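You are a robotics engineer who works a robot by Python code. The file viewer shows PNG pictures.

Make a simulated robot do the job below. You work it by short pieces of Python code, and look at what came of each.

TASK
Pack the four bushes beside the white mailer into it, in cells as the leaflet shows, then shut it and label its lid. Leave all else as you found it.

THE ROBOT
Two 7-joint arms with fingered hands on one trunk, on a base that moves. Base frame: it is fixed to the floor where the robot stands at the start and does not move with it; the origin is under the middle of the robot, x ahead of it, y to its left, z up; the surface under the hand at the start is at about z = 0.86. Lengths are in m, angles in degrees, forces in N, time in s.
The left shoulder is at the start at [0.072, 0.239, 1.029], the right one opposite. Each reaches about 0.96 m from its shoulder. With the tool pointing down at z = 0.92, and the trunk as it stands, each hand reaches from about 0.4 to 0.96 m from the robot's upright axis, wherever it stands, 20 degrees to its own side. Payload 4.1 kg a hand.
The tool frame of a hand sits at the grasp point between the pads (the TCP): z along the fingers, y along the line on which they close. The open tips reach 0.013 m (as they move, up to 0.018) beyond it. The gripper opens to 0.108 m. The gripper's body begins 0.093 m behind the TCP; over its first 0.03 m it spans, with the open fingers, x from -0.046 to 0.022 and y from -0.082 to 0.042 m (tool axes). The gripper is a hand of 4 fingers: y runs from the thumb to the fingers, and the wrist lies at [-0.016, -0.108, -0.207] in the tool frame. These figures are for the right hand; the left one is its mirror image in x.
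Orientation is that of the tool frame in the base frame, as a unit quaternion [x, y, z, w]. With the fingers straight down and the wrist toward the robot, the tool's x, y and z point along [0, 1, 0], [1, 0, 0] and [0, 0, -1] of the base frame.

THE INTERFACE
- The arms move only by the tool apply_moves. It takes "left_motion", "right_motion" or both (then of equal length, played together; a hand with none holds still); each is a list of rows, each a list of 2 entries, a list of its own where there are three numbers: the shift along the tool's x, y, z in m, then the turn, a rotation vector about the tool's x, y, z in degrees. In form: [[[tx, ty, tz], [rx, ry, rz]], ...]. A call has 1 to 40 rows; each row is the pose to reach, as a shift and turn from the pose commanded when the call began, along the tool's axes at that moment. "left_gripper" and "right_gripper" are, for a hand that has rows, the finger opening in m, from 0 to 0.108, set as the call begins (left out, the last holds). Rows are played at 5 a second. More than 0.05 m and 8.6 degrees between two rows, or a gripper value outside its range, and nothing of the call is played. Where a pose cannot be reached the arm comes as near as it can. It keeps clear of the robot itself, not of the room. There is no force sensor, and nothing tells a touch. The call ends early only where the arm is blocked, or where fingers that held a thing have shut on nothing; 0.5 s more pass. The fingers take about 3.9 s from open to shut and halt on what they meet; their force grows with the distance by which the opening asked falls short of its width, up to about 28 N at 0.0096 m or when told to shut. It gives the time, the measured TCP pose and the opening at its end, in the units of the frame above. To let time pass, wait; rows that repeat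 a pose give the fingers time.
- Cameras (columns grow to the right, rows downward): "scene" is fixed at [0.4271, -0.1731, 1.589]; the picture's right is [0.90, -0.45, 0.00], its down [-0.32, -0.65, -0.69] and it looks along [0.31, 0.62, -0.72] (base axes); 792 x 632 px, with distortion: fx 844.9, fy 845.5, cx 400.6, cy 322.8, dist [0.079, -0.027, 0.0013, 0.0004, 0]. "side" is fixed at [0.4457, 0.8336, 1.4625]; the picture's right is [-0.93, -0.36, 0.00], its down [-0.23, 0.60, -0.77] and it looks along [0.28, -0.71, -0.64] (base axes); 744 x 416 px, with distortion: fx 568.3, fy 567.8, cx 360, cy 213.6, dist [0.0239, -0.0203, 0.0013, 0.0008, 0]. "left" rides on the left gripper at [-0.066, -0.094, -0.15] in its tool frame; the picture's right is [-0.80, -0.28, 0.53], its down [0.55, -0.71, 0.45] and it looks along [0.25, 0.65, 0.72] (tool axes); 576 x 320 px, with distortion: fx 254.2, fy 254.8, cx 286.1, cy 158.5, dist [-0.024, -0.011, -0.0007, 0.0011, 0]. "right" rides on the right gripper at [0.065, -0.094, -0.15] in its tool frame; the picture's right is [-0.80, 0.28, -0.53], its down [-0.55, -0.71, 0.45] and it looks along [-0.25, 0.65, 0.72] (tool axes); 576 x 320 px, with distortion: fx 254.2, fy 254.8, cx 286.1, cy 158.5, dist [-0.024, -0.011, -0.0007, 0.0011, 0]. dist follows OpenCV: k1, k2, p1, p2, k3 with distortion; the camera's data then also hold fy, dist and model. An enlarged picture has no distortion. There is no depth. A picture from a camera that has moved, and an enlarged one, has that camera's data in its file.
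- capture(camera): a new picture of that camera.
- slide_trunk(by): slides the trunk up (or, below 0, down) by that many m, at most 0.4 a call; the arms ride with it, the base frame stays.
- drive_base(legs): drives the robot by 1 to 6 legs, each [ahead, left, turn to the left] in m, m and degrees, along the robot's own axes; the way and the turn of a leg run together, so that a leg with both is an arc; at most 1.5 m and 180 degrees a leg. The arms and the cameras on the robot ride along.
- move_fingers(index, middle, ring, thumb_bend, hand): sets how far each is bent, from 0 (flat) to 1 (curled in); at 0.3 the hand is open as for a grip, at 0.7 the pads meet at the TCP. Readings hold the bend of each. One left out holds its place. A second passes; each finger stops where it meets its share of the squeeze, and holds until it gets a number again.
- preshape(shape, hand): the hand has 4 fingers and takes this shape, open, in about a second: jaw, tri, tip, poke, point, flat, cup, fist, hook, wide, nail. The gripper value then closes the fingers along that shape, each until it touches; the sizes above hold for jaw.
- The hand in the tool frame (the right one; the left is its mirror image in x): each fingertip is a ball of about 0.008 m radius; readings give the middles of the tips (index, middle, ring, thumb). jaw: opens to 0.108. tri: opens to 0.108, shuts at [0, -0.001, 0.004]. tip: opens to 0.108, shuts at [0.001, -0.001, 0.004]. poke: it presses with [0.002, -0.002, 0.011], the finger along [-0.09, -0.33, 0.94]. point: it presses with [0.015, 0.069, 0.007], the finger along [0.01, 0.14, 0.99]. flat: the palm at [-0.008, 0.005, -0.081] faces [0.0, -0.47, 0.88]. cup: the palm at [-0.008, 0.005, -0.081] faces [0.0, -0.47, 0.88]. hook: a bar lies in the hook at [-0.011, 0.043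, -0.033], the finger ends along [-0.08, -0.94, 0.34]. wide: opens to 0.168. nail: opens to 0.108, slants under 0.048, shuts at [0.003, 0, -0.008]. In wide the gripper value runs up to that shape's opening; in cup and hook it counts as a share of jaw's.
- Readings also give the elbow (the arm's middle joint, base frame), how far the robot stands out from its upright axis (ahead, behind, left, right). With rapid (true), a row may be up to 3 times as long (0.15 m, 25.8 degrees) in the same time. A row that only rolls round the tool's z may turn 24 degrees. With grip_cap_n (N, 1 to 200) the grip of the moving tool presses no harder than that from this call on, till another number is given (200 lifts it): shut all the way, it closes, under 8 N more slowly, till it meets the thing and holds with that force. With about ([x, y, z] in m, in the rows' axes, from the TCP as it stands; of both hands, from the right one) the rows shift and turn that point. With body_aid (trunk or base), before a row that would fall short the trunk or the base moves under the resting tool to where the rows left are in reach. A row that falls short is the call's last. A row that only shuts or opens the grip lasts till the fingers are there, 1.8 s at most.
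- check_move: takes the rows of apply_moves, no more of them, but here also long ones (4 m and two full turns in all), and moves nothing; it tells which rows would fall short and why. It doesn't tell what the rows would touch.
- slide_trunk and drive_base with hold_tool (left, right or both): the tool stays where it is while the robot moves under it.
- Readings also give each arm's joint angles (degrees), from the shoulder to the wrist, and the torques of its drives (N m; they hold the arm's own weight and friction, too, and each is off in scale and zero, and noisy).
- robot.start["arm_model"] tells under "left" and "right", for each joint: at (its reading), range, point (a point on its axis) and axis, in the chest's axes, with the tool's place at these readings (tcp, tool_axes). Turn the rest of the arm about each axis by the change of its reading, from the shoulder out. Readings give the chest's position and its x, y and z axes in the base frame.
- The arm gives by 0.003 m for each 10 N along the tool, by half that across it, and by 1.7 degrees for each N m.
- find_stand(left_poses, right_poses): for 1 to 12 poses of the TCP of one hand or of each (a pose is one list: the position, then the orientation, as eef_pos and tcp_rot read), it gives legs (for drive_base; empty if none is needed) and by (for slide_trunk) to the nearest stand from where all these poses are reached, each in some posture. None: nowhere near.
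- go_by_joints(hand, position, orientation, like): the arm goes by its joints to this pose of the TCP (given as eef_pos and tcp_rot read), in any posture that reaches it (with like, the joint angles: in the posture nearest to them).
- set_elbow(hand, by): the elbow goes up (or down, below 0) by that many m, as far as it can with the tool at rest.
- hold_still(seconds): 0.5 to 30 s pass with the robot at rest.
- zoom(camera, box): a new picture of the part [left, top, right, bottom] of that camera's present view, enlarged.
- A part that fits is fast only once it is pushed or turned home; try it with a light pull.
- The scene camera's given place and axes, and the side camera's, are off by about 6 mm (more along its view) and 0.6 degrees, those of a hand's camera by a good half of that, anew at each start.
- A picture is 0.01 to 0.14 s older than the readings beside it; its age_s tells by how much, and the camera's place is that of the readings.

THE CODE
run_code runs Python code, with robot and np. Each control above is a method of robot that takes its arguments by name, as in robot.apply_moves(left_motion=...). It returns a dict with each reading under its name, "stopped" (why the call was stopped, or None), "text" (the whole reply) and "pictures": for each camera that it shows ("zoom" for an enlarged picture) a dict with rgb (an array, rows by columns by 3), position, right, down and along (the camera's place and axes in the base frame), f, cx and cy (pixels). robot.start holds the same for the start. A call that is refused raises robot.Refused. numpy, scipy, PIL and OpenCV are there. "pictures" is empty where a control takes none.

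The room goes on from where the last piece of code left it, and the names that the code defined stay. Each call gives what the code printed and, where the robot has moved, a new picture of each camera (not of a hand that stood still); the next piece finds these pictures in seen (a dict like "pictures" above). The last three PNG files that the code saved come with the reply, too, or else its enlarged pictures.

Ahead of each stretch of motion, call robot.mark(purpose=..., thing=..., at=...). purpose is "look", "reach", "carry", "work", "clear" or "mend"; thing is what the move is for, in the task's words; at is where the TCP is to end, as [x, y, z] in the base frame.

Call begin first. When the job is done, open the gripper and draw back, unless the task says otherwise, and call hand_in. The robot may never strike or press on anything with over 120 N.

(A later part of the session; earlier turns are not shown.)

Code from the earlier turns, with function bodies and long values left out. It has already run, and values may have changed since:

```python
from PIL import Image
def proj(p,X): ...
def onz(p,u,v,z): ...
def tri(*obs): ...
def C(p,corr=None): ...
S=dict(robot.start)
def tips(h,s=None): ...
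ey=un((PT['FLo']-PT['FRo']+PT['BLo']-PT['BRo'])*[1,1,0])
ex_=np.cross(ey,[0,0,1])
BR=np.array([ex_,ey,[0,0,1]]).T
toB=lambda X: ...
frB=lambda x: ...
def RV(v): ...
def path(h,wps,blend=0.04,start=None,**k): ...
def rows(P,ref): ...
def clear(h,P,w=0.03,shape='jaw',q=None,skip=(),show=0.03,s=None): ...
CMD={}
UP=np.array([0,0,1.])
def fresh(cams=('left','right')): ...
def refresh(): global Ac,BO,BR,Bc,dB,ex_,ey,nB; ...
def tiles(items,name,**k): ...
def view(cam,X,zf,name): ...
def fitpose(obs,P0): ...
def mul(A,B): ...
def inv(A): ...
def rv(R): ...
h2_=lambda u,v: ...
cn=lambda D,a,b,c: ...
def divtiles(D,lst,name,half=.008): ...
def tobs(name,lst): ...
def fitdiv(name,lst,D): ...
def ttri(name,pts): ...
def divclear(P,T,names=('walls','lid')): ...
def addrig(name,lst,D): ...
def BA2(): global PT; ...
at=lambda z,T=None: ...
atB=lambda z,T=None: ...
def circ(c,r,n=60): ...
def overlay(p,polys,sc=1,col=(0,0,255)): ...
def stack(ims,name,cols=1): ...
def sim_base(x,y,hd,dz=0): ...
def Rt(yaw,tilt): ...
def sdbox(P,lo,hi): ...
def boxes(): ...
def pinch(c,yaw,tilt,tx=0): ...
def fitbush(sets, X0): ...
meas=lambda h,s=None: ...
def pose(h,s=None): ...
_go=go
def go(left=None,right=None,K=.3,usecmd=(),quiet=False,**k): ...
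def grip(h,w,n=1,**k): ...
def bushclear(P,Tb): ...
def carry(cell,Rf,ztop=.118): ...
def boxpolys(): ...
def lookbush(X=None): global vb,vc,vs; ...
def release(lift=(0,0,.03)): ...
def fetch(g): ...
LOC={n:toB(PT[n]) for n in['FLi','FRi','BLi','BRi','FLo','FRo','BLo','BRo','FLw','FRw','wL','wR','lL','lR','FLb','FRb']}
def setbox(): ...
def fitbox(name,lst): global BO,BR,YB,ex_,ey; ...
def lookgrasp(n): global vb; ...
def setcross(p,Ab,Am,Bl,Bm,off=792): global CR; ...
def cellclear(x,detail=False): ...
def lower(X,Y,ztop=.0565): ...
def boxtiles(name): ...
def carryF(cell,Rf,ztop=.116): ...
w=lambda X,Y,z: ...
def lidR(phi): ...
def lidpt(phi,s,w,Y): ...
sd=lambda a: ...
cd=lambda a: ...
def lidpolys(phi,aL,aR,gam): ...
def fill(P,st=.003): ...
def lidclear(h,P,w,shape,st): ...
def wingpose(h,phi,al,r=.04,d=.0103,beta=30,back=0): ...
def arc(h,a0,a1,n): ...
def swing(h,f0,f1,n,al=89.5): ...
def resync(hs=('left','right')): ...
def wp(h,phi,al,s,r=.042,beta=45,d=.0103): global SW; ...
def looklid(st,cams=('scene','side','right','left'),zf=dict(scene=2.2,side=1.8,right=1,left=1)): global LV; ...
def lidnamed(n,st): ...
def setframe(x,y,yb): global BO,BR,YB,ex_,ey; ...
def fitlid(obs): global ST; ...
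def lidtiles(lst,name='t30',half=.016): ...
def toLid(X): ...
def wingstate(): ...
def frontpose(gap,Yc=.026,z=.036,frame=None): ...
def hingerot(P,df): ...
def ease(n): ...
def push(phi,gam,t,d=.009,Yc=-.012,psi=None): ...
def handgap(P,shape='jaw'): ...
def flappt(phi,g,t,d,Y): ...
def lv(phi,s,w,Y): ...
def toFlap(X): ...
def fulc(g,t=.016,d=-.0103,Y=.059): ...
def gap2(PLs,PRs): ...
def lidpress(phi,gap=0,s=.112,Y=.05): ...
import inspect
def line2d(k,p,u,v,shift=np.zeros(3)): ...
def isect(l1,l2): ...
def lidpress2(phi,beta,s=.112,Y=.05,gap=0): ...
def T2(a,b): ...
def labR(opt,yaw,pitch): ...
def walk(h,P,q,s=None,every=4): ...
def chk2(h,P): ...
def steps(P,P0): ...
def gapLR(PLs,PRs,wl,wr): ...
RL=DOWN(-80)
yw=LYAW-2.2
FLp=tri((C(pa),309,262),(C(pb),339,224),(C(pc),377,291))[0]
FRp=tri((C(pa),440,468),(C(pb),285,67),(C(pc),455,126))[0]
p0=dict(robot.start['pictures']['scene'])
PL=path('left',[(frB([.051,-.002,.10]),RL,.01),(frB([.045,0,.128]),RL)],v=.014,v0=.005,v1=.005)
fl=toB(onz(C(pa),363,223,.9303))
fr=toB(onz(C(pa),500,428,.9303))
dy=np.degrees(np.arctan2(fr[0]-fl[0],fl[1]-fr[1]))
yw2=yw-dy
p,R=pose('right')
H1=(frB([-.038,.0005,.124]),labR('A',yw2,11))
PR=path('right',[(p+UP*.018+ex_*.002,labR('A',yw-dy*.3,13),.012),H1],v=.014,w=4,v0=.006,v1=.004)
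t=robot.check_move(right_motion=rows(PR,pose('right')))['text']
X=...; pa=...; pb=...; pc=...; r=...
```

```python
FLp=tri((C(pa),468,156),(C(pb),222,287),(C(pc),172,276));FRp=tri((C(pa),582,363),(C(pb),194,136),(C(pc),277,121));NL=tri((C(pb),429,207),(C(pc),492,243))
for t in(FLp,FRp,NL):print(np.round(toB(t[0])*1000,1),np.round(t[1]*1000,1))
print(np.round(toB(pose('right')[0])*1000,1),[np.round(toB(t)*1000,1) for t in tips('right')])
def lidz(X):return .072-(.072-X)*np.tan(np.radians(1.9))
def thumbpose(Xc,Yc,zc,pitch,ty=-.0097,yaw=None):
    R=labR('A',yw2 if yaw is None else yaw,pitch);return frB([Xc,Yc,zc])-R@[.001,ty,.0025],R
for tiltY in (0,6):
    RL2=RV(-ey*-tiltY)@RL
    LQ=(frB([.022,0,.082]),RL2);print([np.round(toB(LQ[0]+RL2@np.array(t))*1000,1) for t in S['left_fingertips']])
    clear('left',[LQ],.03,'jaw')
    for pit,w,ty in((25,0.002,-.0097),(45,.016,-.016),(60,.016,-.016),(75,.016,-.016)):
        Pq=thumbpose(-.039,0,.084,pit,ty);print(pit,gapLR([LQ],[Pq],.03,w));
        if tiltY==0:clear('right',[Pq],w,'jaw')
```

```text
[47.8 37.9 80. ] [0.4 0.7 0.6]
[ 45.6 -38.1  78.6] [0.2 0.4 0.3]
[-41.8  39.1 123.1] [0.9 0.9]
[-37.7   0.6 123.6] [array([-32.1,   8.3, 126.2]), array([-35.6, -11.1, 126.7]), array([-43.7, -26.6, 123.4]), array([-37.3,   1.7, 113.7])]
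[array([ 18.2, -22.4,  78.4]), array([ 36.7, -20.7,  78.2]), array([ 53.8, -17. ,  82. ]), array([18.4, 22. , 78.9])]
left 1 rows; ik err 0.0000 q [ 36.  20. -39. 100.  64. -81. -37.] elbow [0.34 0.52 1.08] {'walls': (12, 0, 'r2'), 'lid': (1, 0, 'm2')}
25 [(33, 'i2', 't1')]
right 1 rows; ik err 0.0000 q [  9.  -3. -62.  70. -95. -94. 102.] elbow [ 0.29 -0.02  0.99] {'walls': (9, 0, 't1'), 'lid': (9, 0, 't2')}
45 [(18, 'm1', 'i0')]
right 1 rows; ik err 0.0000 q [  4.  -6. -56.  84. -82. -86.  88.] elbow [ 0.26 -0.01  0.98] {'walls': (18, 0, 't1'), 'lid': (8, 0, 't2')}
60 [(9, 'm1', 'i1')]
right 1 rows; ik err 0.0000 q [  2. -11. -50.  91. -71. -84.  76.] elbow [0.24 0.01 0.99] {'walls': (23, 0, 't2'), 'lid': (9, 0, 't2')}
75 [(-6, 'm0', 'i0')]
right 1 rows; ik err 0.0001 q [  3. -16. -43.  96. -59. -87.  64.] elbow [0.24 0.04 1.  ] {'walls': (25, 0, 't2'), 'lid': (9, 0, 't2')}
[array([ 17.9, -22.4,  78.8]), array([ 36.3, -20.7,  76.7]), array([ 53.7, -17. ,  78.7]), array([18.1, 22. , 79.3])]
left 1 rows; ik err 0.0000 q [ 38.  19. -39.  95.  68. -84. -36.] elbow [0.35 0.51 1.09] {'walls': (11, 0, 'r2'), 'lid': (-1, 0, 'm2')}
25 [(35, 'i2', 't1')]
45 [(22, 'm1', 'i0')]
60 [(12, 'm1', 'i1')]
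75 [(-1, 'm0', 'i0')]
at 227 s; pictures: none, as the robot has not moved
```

```python
yw2+=1.2
P1=(frB([-.0335,-.0008,.1155]),labR('A',yw2,11))
P2=thumbpose(-.041,.0005,.084,25)
PR=path('right',[(P1[0],P1[1],.004),P2],v=.012,w=4,v0=.006,v1=.004)
RL2=RV(-ex_*1.3)@RL
LQ=(frB([.023,0,.0810]),RL2);print([np.round(toB(LQ[0]+RL2@np.array(t))*1000,1) for t in S['left_fingertips']])
PL=path('left',[(LQ[0]+UP*.018,RL2)],N=len(PR)-2);PL=[pose('left')]*2+PL
print(len(PR),min(gapLR(PL,PR,.03,0)))
t=robot.check_move(right_motion=rows(PR,pose('right')))['text'];print(t[:22])
if t.startswith('every'):
    robot.mark(purpose='mend',thing='label',at=P2[0].tolist())
    r=go(left=PL,right=PR);print(r['stopped'])
    robot.mark(purpose='work',thing='label',at=LQ[0].tolist())
    r=go(left=path('left',[LQ],v=.008,v0=.005,v1=.002),grip_cap_n=20,K=.15);fresh()
    X=frB([0,0,.08])
    pa=view('scene',X,3.5,'c');pb=view('left',X,1.8,'d');pc=view('side',X,5,'e')
```

```text
[array([ 19.2, -22.5,  77.9]), array([ 37.7, -20.8,  77.7]), array([ 54.8, -16.9,  81.4]), array([19.4, 21.9, 77.4])]
6 (36, 'i2', 't2')
every row is in reach

left [0.6417 0.2603 0.9582] err [ 1.3 -0.  -0.8] [-0.19 -0.03 -0.13] w 0.0304 q [36.2, 20.5, -37.8, 101.5, 65.4, -82.1, -36.5] 
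   tips [[-0.0079, 0.0213, 0.0036], [0.0106, 0.0231, 0.0038], [0.0281, 0.0226, 0.0], [0.0006, -0.0223, 0.0031]] tq [21.97, 0.53, 6.38, 6.58, -0.06, 0.68, 0.07]
right [0.5782 0.2628 0.9551] err [0.2 2.5 1.3] [ 0.22 -0.14  0.01] w 0.0035 q [10.9, -1.5, -65.5, 71.5, -91.8, -96.4, 102.2] 
   tips [[0.0088, 0.0033, 0.0031], [-0.0091, 0.0029, 0.0041], [-0.0278, -0.0001, 0.0004], [0.0012, -0.0097, 0.002]] tq [10.06, -6.78, 2.07, 6.8, -1.28, -0.39, 0.01]
None
left [0.6407 0.2593 0.9445] err [ 0.3 -1.   3.5] [ 0.04 -0.13 -0.24] w 0.0311 q [35.3, 19.8, -37.9, 100.2, 64.3, -81.5, -38.1] 
   tips [[-0.0079, 0.0213, 0.0036], [0.0106, 0.0231, 0.0038], [0.0281, 0.0226, 0.0], [0.0006, -0.0223, 0.0031]] tq [16.9, 0.42, 2.75, 3.61, 0.28, -0.09, 0.06]
at 229 s; pictures: scene, right, left, side, c.png, d.png, e.png
```

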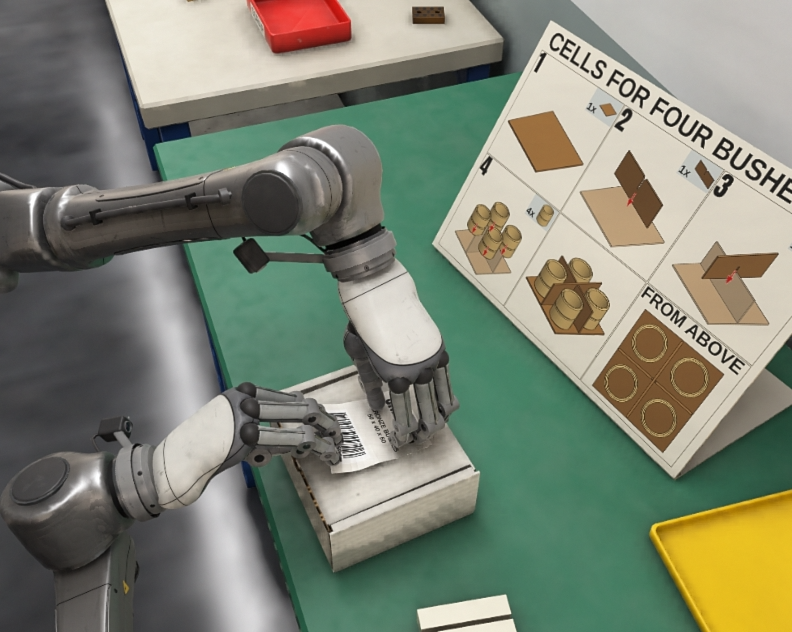

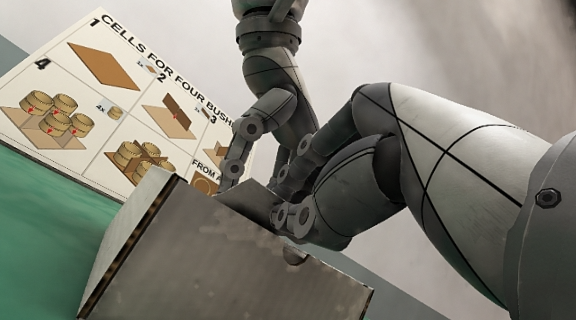

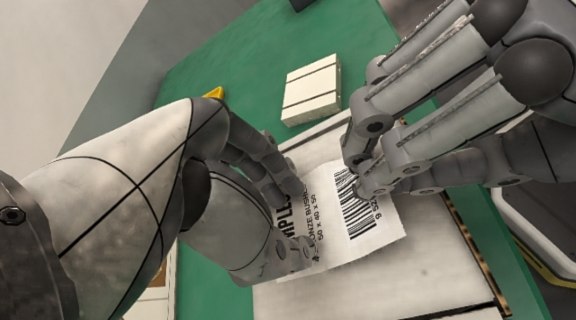

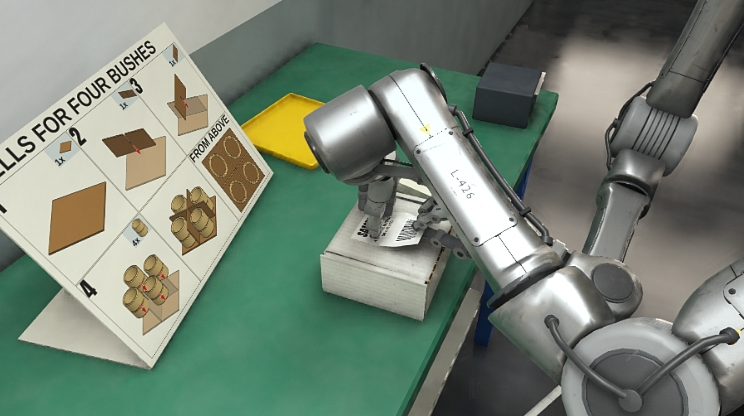

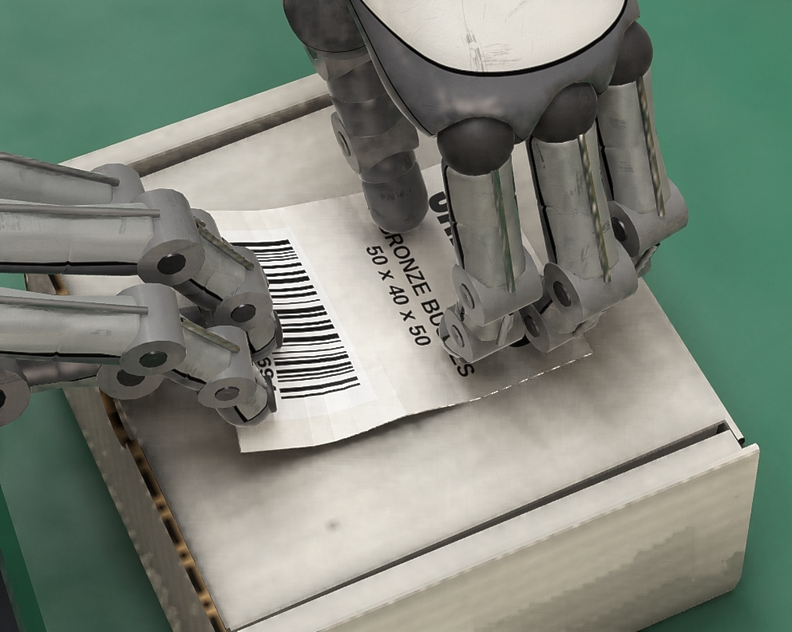

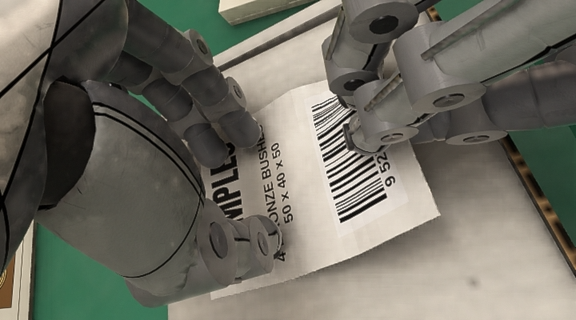

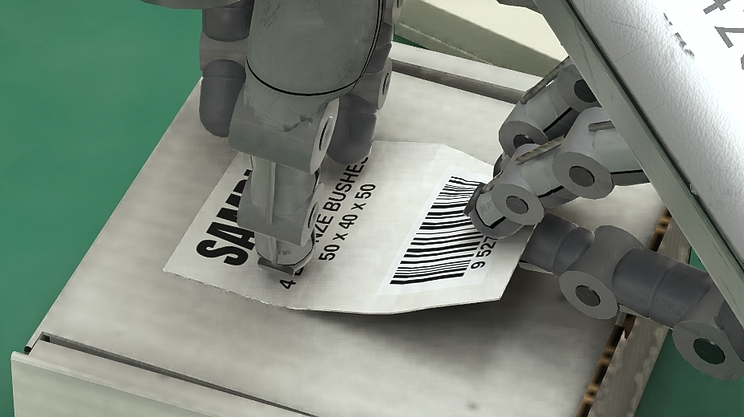

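```python
p,R=pose('right');Q=p+R@[.001,-.0027,.0025];print(np.round(toB(Q)*1000,1))
def qpose(Q,pitch,ty):
    R=labR('A',yw2,pitch);return Q-R@[.001,ty+.007,.0025],R
PR=[qpose(Q,a,ty) for a,ty in [(25,-.0097),(25,-.011),(27,-.0135),(31,-.0155),(37,-.0165),(42,-.0165),(45,-.0165)]]
print(min(gapLR([pose('left')]*len(PR),PR,.03,.018)))
t=robot.check_move(right_motion=rows(PR,pose('right')))['text'];print(t[:22])
if t.startswith('every'):
    robot.mark(purpose='clear',thing='label',at=PR[-1][0].tolist())
    r=go(right=PR,rg=.018,grip_cap_n=20,K=.15);print(r['stopped']);fresh()
    pa=view('scene',X,3.5,'c');pd=view('right',Q,3,'d');pc=view('side',X,5,'e')
```

```text
[-38.1   0.6  90.7]
(22, 'm1', 'i0')
every row is in reach

right [0.5837 0.2603 0.9593] err [-0.3  0.6  0.1] [ 0.34 -0.25  0.  ] w 0.0218 q [10.4, -1.6, -63.7, 86.1, -74.1, -94.3, 89.2] 
   tips [[0.0093, 0.0167, 0.004], [-0.0094, 0.0159, 0.0035], [-0.0288, 0.0182, 0.0005], [-0.0013, -0.0227, 0.0035]] tq [10.26, -6.83, 0.99, 6.71, -1.88, -0.14, 0.12]
None
at 231 s; pictures: scene, right, side, c.png, d.png, e.png
```

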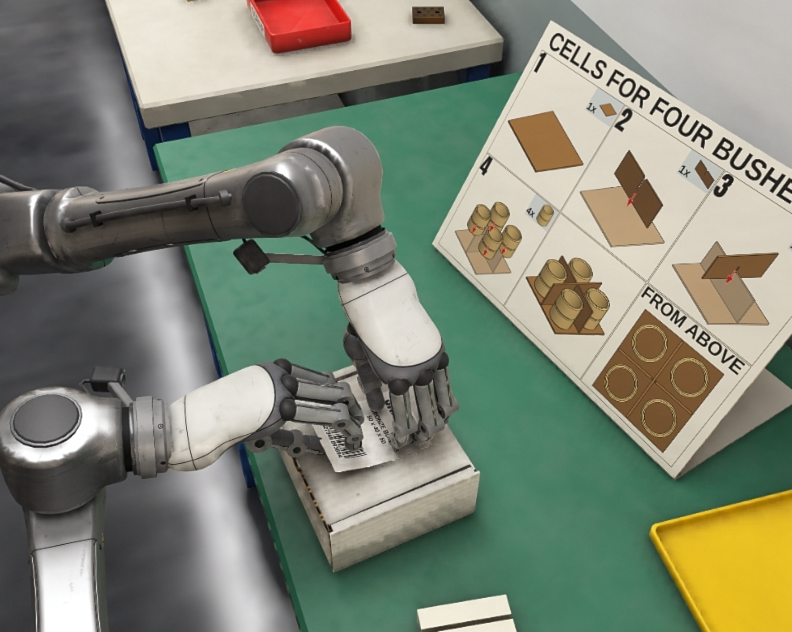

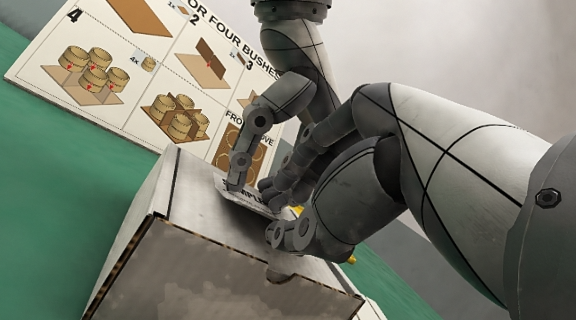

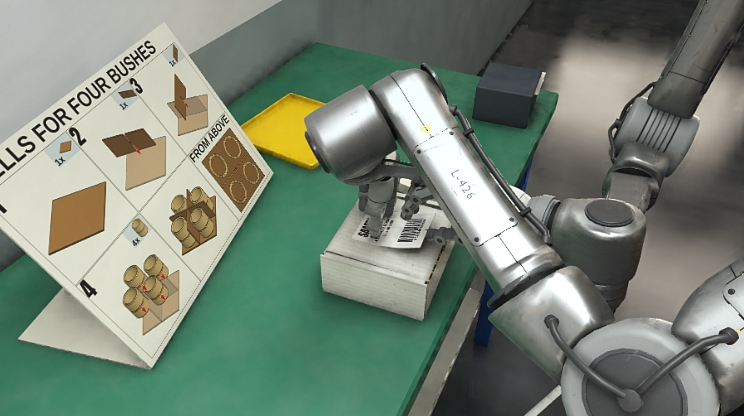

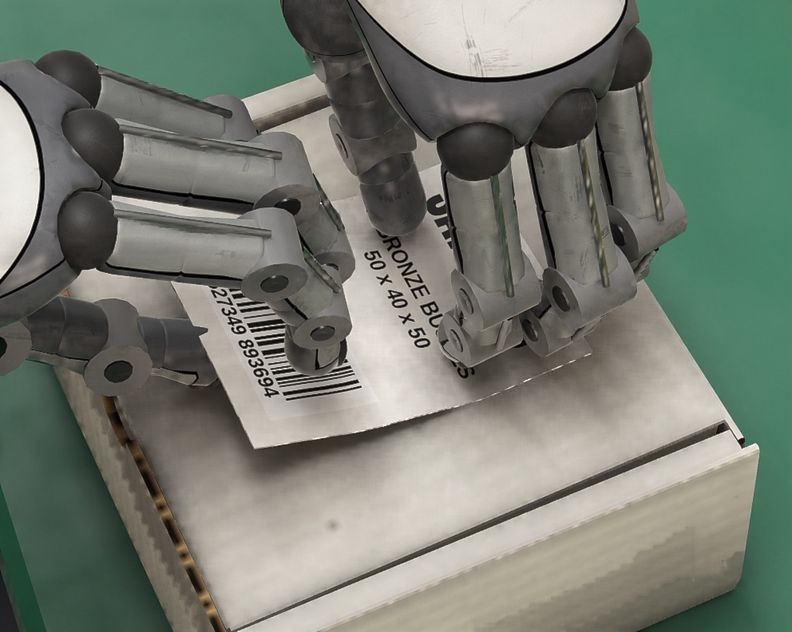

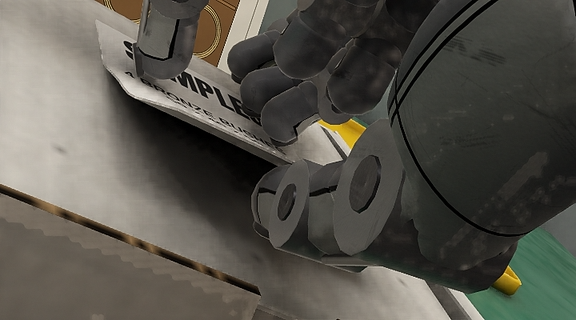

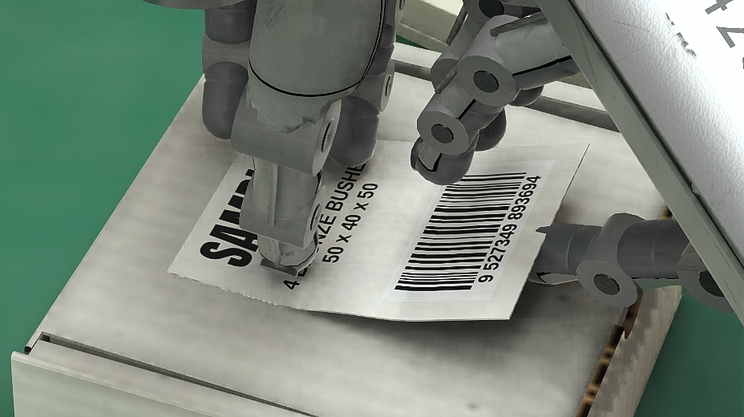

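```python
Tt=tips('right')[3];print(np.round(toB(Tt)*1000,1))
pb=view('left',Tt,4,'c');pd=view('right',Tt+[0.005,0.01,0],5,'d');pe=view('side',Tt+[0.01,0,0],9,'e')
print(S['left_joint torques'],S['left_eef_pos'],S['left_fingertips'])
```

```text
[-47.    0.3  80.7]
[17.99, 1.03, 4.23, 4.16, -0.02, 0.42, -0.09] [0.6404, 0.2593, 0.9438] [[-0.0079, 0.0213, 0.0036], [0.0106, 0.0231, 0.0038], [0.0281, 0.0226, 0.0], [0.0006, -0.0223, 0.0031]]
at 231 s; pictures: c.png, d.png, e.png
```

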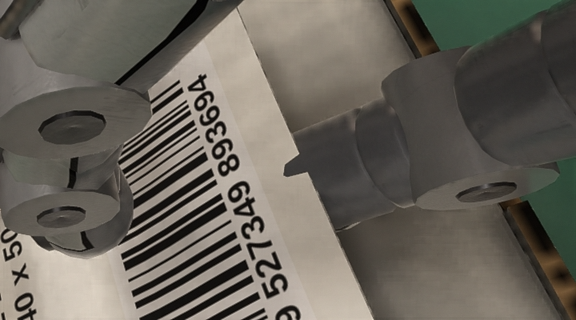

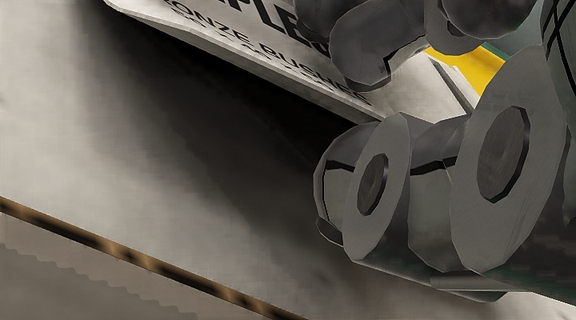

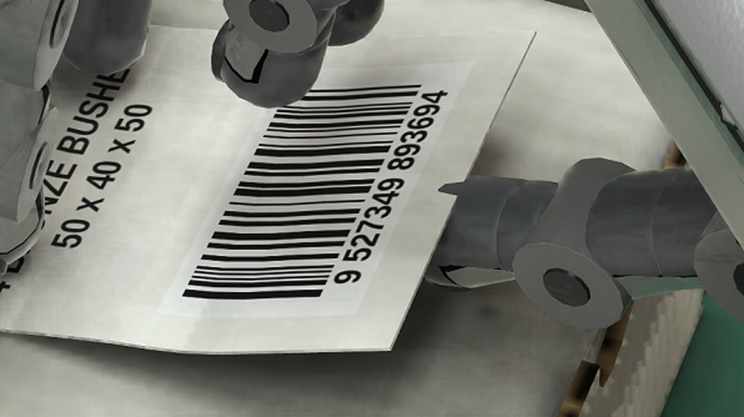

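```python
p,R=pose('right');TH=np.array([-.001,-.0222,.0032]);Tc=p+R@TH
def tpose(d,pitch):
    R=labR('A',yw2,pitch);return Tc+BR@np.array(d)-R@TH,R
PR=[tpose([-.005*u,0,.0005*u],45+9*u) for u in (.15,.45,.8,1)]
print(min(gapLR([pose('left')]*len(PR),PR,.03,.018)),[np.round(toB(PR[-1][0]+PR[-1][1]@np.array(t))*1000,1) for t in S['right_fingertips']])
robot.mark(purpose='clear',thing='label',at=PR[-1][0].tolist())
r=go(right=PR,K=.15);print(r['stopped'],S['left_joint torques']);fresh()
pa=view('scene',X,3.5,'c');pb=view('left',Tt,4,'d');pc=view('side',X,5,'e')
```

```text
(20, 'm1', 'i0') [array([-18.4,   4. , 104. ]), array([-23.2, -14.1, 103.9]), array([-27.2, -33.1, 107.7]), array([-52.1,   0.3,  81.2])]
right [0.5808 0.2603 0.9578] err [-0.7  1.   0.4] [-0.32  0.07  0.12] w 0.0181 q [12.1, -1.5, -63.8, 91.5, -63.9, -97.6, 84.3] 
   tips [[0.0093, 0.0167, 0.004], [-0.0094, 0.0159, 0.0035], [-0.0288, 0.0182, 0.0005], [-0.0006, -0.0182, 0.0027]] tq [12.27, -6.45, 1.96, 6.47, -1.81, 0.19, 0.09]
None [18.02, 2.23, 3.77, 3.46, -0.38, 0.13, -0.08]
at 233 s; pictures: scene, right, side, c.png, d.png, e.png
```

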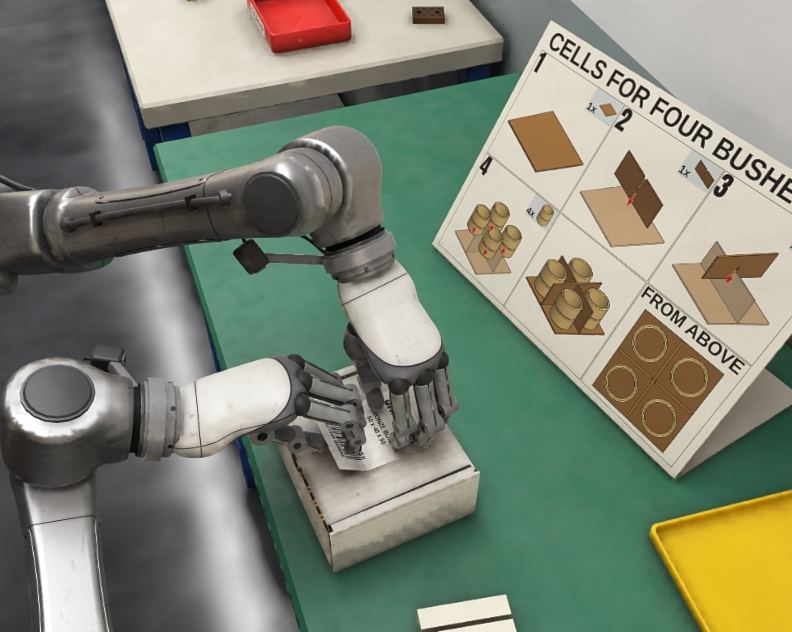

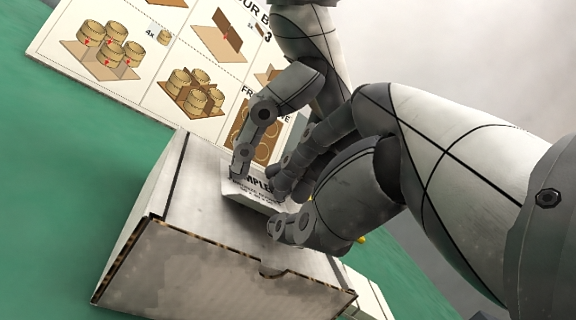

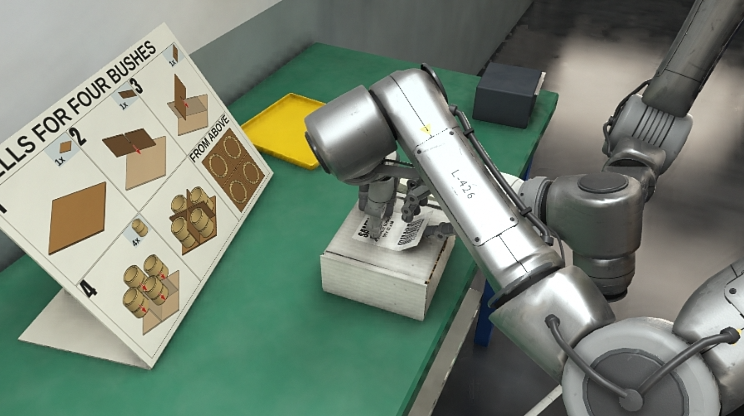

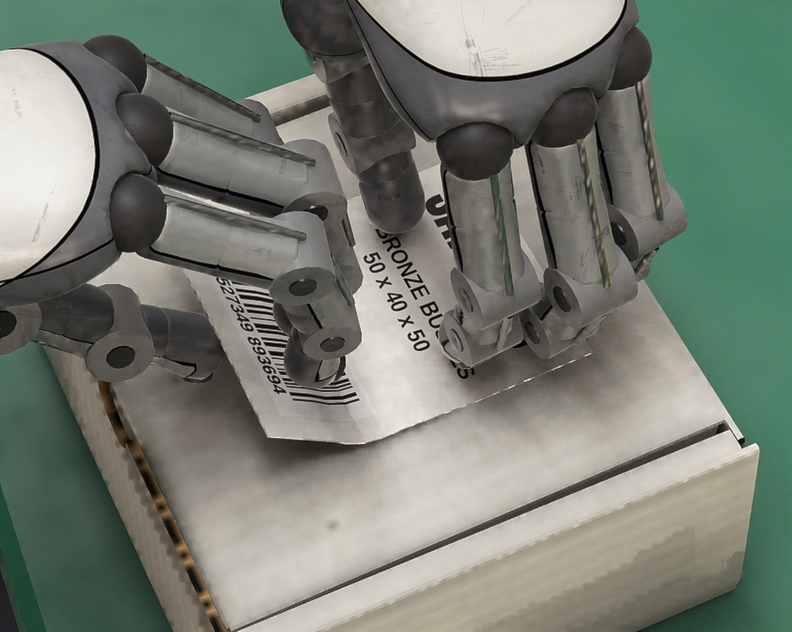

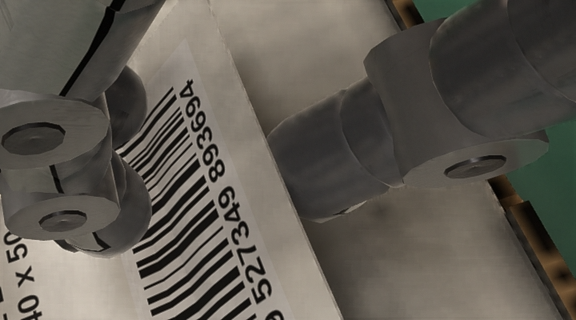

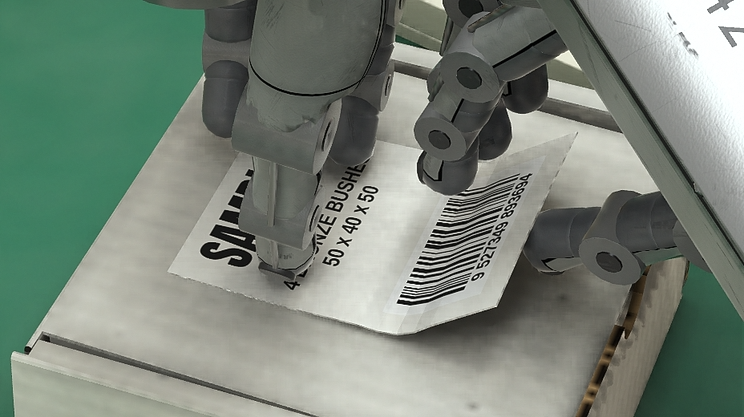

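```python
NR=tri((C(pa),268,437),(C(pc),578,131));print('nearR',np.round(toB(NR[0])*1000,1),NR[1])
def atY(p,u,v,Y):
    a,b=line2d('e',p,u,v);return np.round((a+b*(Y-a[1])/b[1])*1000,1)
print('farL',np.round(toB(onz(C(pc),167,272,.9318))*1000,1),'farR',np.round(toB(onz(C(pa),591,354,.9318))*1000,1))
print('L',[atY(pc,*uv,.0385) for uv in [(496,306),(400,335),(300,312),(167,272)]])
print('R',[atY(pa,*uv,-.0375) for uv in [(268,437),(362,444),(470,403),(591,354)]])
print([np.round(toB(t)*1000,1) for t in tips('right')])
pd=view('right',tips('right')[3]+[0.005,0.01,0],4,'d')
```

```text
nearR [-44.8 -39.   92. ] [0.0001 0.0001]
farL [48.2 38.2 71.8] farR [ 48.  -39.1  71.8]
L [array([-45.5,  38.5,  92.4]), array([-19.8,  38.5,  72.6]), array([ 8.9, 38.5, 70.9]), array([48.1, 38.5, 72.1])]
R [array([-44.3, -37.5,  89.7]), array([-18.5, -37.5,  69.6]), array([ 12.9, -37.5,  68.7]), array([ 48.9, -37.5,  69.1])]
[array([-18.5,   4.1, 104. ]), array([-23.3, -14. , 104. ]), array([-27.3, -33. , 107.8]), array([-49. ,   0.5,  84.6])]
at 233 s; pictures: d.png
```

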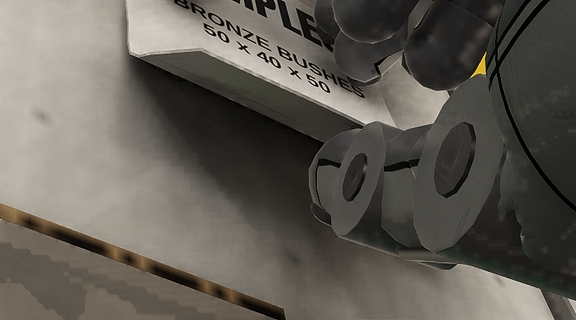

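```python
p,R=pose('right');TH=np.array([-.001,-.018,.003]);Tc=p+R@TH
PR=[tpose([-.011*u,0,.0005*u],54+5*u) for u in (.15,.45,.8,1)]
robot.mark(purpose='clear',thing='label',at=PR[-1][0].tolist())
r=go(right=PR,K=.15);print(r['stopped'],S['left_joint torques']);fresh()
pa=view('scene',X,3.5,'c');pb=view('left',Tt,3,'d');pc=view('side',X,5,'e')
```

```text
right [0.5716 0.2594 0.9571] err [0.1 0.1 0.3] [-0.1   0.05  0.1 ] w 0.0181 q [13.2, -1.1, -64.9, 94.6, -58.2, -101.0, 83.1] 
   tips [[0.0093, 0.0167, 0.004], [-0.0094, 0.0159, 0.0035], [-0.0288, 0.0182, 0.0005], [-0.0006, -0.0182, 0.0027]] tq [12.51, -5.5, 1.98, 6.89, -1.76, 0.11, 0.01]
None [17.26, 2.35, 3.88, 3.55, -0.45, 0.19, -0.13]
at 234 s; pictures: scene, right, side, c.png, d.png, e.png
```

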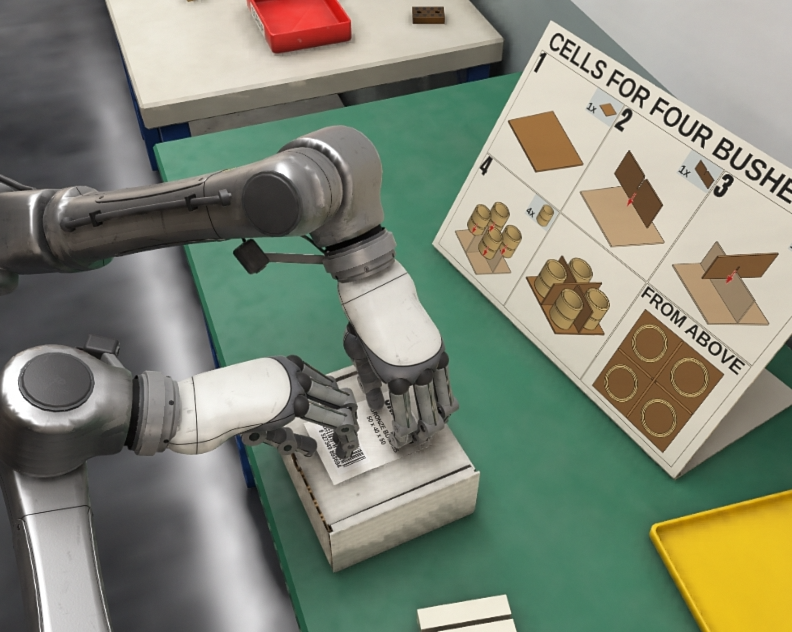

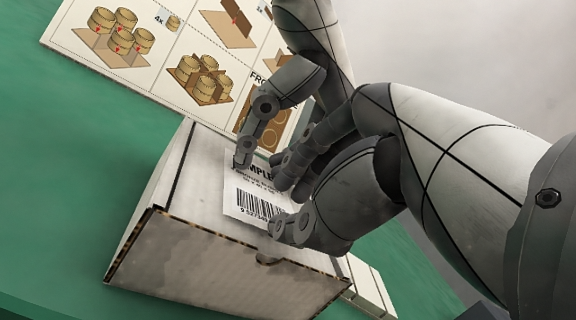

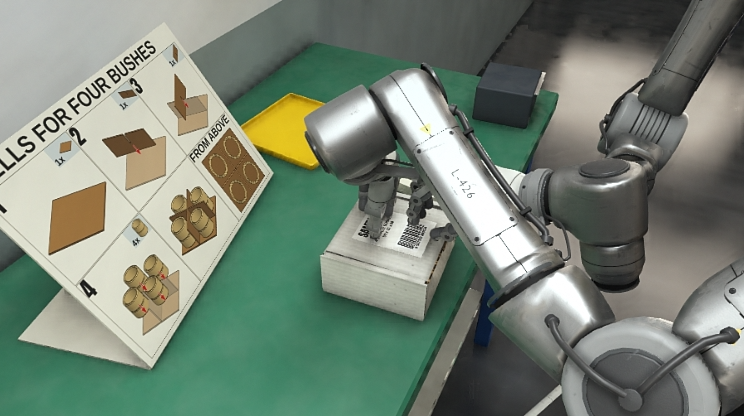

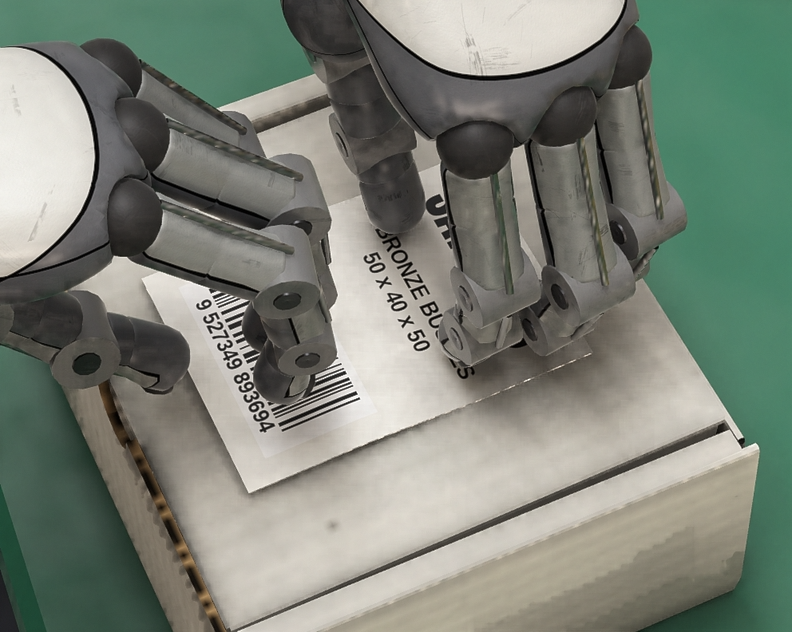

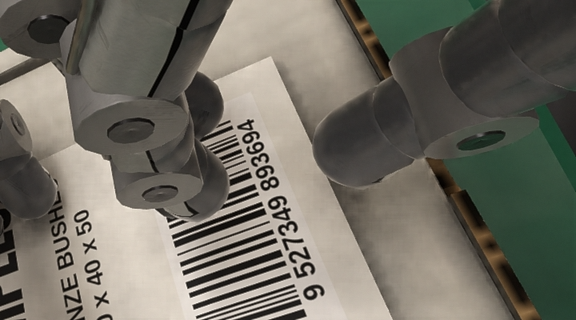

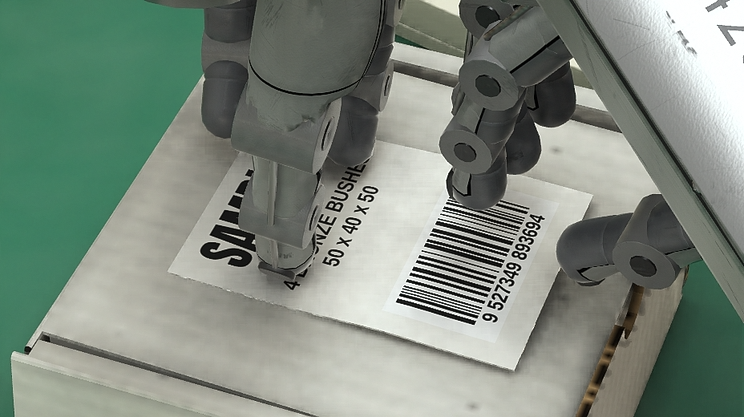

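```python
p,R=pose('right')
E=(np.array([.49,.12,1.005]),labR('A',0,42))
PR=path('right',[(p+[-.03,-.005,.03],R,.02),E],v=.025,v0=.008)
pl,Rl=pose('left');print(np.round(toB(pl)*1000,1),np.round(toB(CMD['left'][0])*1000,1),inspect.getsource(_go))
print(len(PR));clear('right',PR,[min(.06,.018+.0056*(i+1)) for i in range(len(PR))],'jaw');chk2('right',PR)
def LPz(X_,Y_,dz=0):return frB([X_,Y_,.081+lidz(X_)-lidz(.023)+dz]),RL2
print(gapLR([LPz(-.04,.02),LPz(-.04,0)],[E,E],.03,.06));clear('left',[LPz(-.04,0),LPz(-.04,.022)],.03,'jaw')
```

```text
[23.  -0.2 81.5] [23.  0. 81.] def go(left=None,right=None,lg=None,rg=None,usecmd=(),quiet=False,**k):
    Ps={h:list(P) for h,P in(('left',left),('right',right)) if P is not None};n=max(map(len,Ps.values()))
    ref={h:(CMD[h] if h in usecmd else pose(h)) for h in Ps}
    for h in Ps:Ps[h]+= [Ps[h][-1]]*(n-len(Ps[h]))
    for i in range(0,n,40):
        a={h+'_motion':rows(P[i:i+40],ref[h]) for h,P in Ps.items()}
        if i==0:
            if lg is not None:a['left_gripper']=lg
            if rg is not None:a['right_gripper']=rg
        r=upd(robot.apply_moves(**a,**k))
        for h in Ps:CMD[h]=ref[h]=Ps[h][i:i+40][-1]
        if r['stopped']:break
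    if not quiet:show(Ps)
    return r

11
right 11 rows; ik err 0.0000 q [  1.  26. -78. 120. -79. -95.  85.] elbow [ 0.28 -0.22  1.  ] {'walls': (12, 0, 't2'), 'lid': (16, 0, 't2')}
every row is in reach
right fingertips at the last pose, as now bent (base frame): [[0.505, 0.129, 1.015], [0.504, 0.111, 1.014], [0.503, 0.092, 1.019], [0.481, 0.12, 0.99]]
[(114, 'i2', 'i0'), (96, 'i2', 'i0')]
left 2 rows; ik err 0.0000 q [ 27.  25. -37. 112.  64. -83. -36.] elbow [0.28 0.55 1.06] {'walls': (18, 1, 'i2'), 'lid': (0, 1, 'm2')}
at 234 s; pictures: scene, side
```

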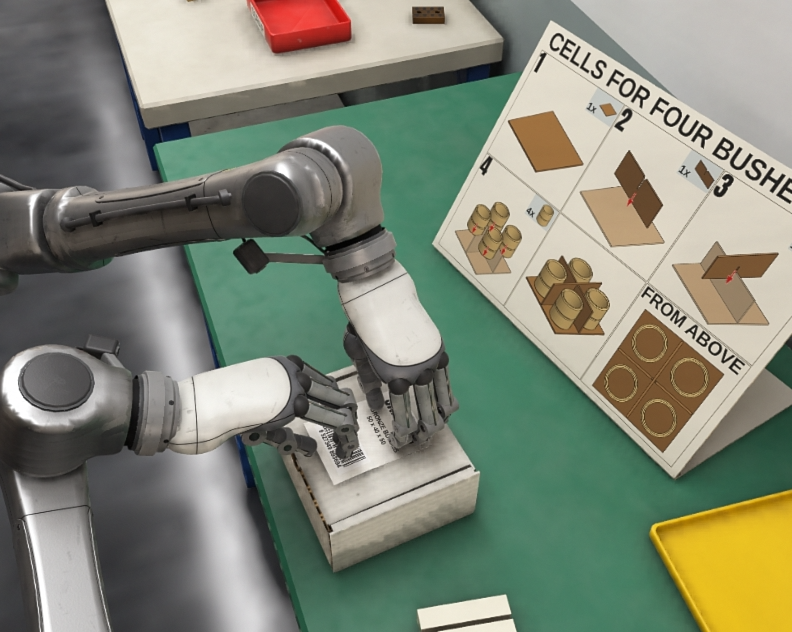

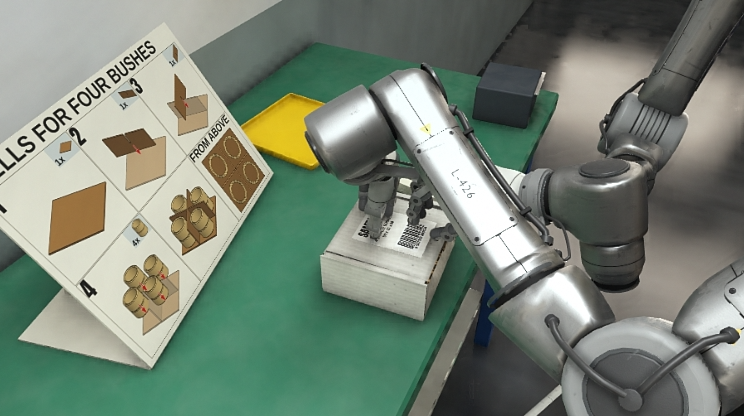

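```python
PL=[LPz(.023,0)]*6+[LPz(x,0) for x in (.0215,.0185,.015,.0115,.009)]
robot.mark(purpose='work',thing='label',at=LPz(-.038,0)[0].tolist())
r=go(left=PL,right=PR,rg=.06,usecmd=('left',),K=0);print(r['stopped']);fresh()
pa=view('scene',X,3.5,'c');pb=view('left',X,1.8,'d');pc=view('side',X,5,'e')
```

```text
left [0.6286 0.2597 0.9438] err [ 2.2 -0.8  3.3] [ 0.28 -0.22  0.1 ] w 0.0307 q [33.6, 20.5, -38.2, 103.2, 63.2, -81.6, -36.7] 
   tips [[-0.008, 0.0236, 0.0038], [0.0099, 0.0231, 0.0046], [0.0281, 0.0226, 0.0], [0.0005, -0.0218, 0.0027]] tq [16.01, 1.52, 3.21, 3.99, 0.1, -0.21, 0.12]
right [0.4903 0.1209 1.0055] err [0.3 0.9 0.5] [ 0.07  0.09 -0.15] w 0.058 q [1.0, 25.5, -77.7, 120.1, -79.2, -94.9, 85.3] 
   tips [[0.0091, 0.0384, 0.0045], [-0.01, 0.0369, 0.0041], [-0.0284, 0.0378, 0.0], [-0.0043, -0.0382, 0.0028]] tq [4.61, -0.46, 1.95, 6.52, -1.57, -0.01, 0.08]
None
at 237 s; pictures: scene, right, left, side, c.png, d.png, e.png
```

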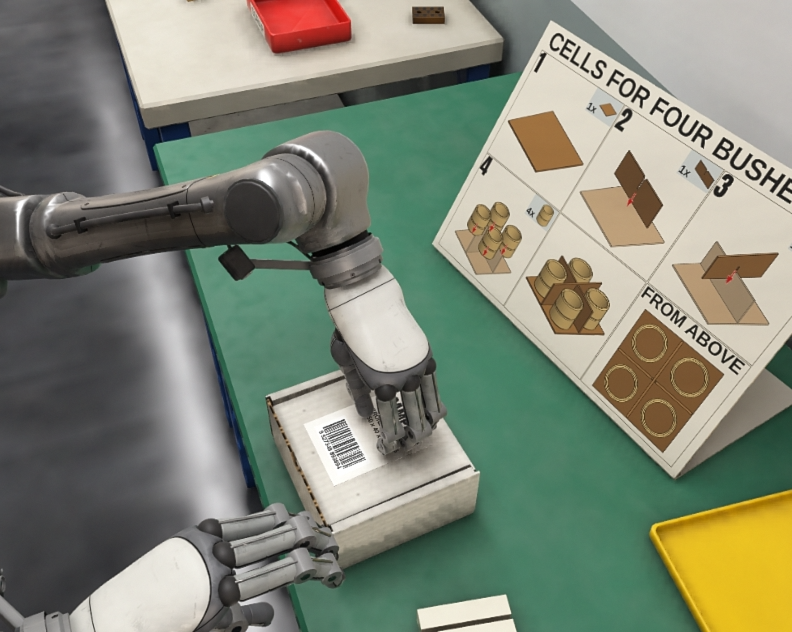

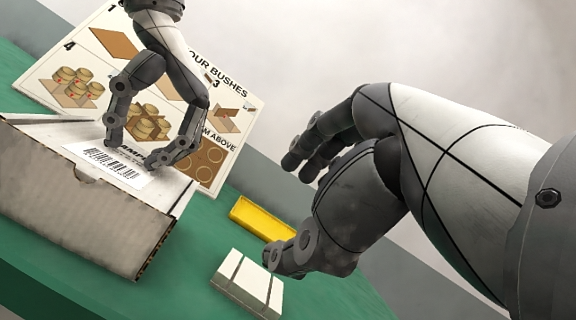

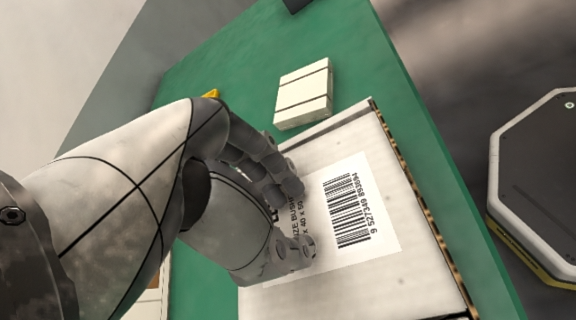

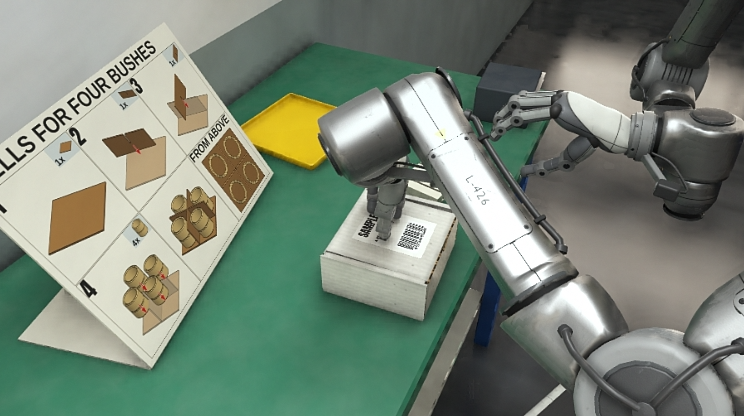

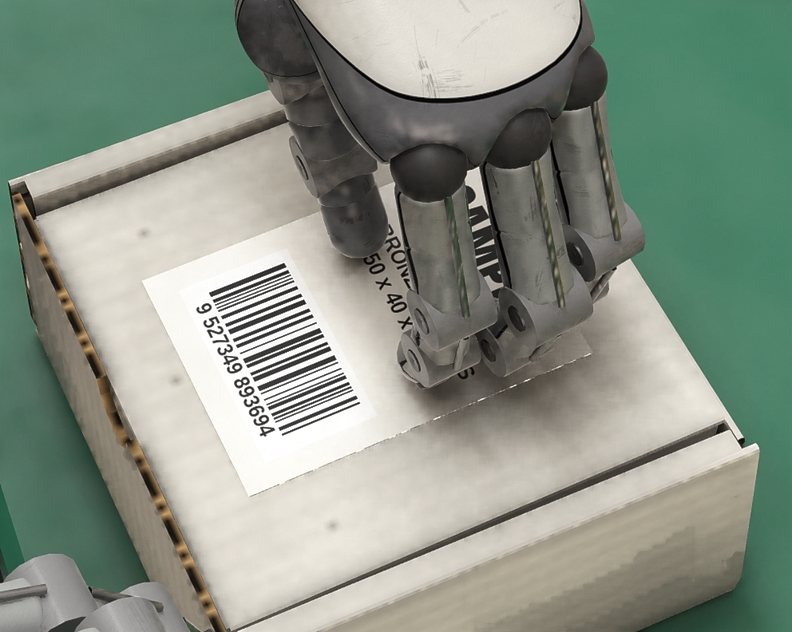

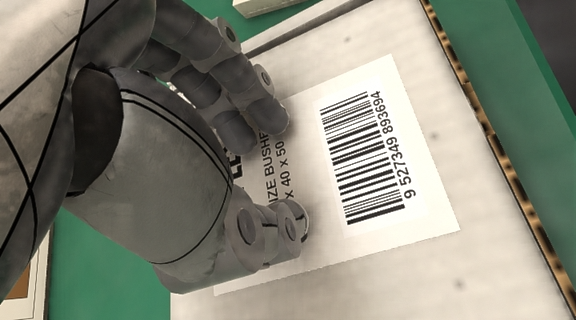

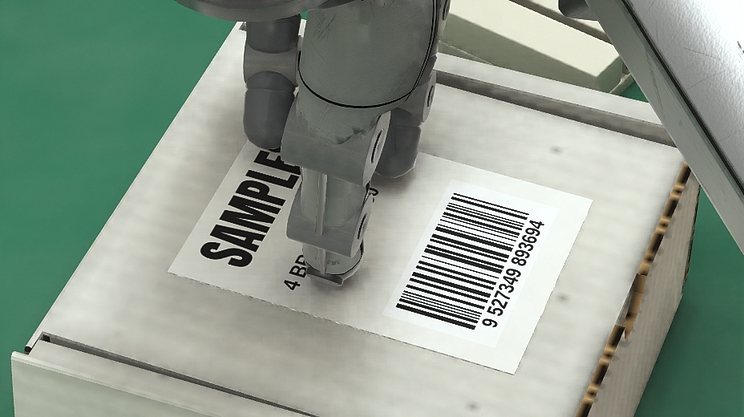

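```python
wp=[(.003,0),(-.006,0),(-.016,0),(-.026,0),(-.034,.001),(-.039,.005),(-.039,.011),(-.034,.015),(-.025,.016),(-.014,.016),(-.003,.016),(.008,.016),(.019,.016),(.029,.016),(.036,.016)]
PL=[LPz(x,y,-.0003) for x,y in wp]+[LPz(.039,.016,.003),LPz(.040,.018,.011),LPz(.039,.023,.022)]
print(steps(PL,CMD['left']))
robot.mark(purpose='work',thing='label',at=PL[-1][0].tolist())
r=go(left=PL,usecmd=('left',),K=.3);print(r['stopped']);fresh()
pa=view('scene',X,3.5,'c');pb=view('right',frB([-.01,0,.07]),3.5,'d');pc=view('side',X,5,'e')
```

```text
(np.float64(0.012094266629700144), np.float64(0.0))
left [0.658  0.2816 0.9631] err [ 1.3 -1.5 -0.4] [ 0.16 -0.11  0.21] w 0.0293 q [37.7, 21.4, -35.8, 98.7, 67.2, -82.7, -38.9] 
   tips [[-0.0083, 0.0222, 0.0038], [0.0099, 0.0231, 0.0046], [0.0281, 0.0226, 0.0], [0.0023, -0.0243, 0.003]] tq [22.88, 1.13, 6.61, 5.99, -0.01, 0.65, -0.03]
None
at 241 s; pictures: scene, left, side, c.png, d.png, e.png
```

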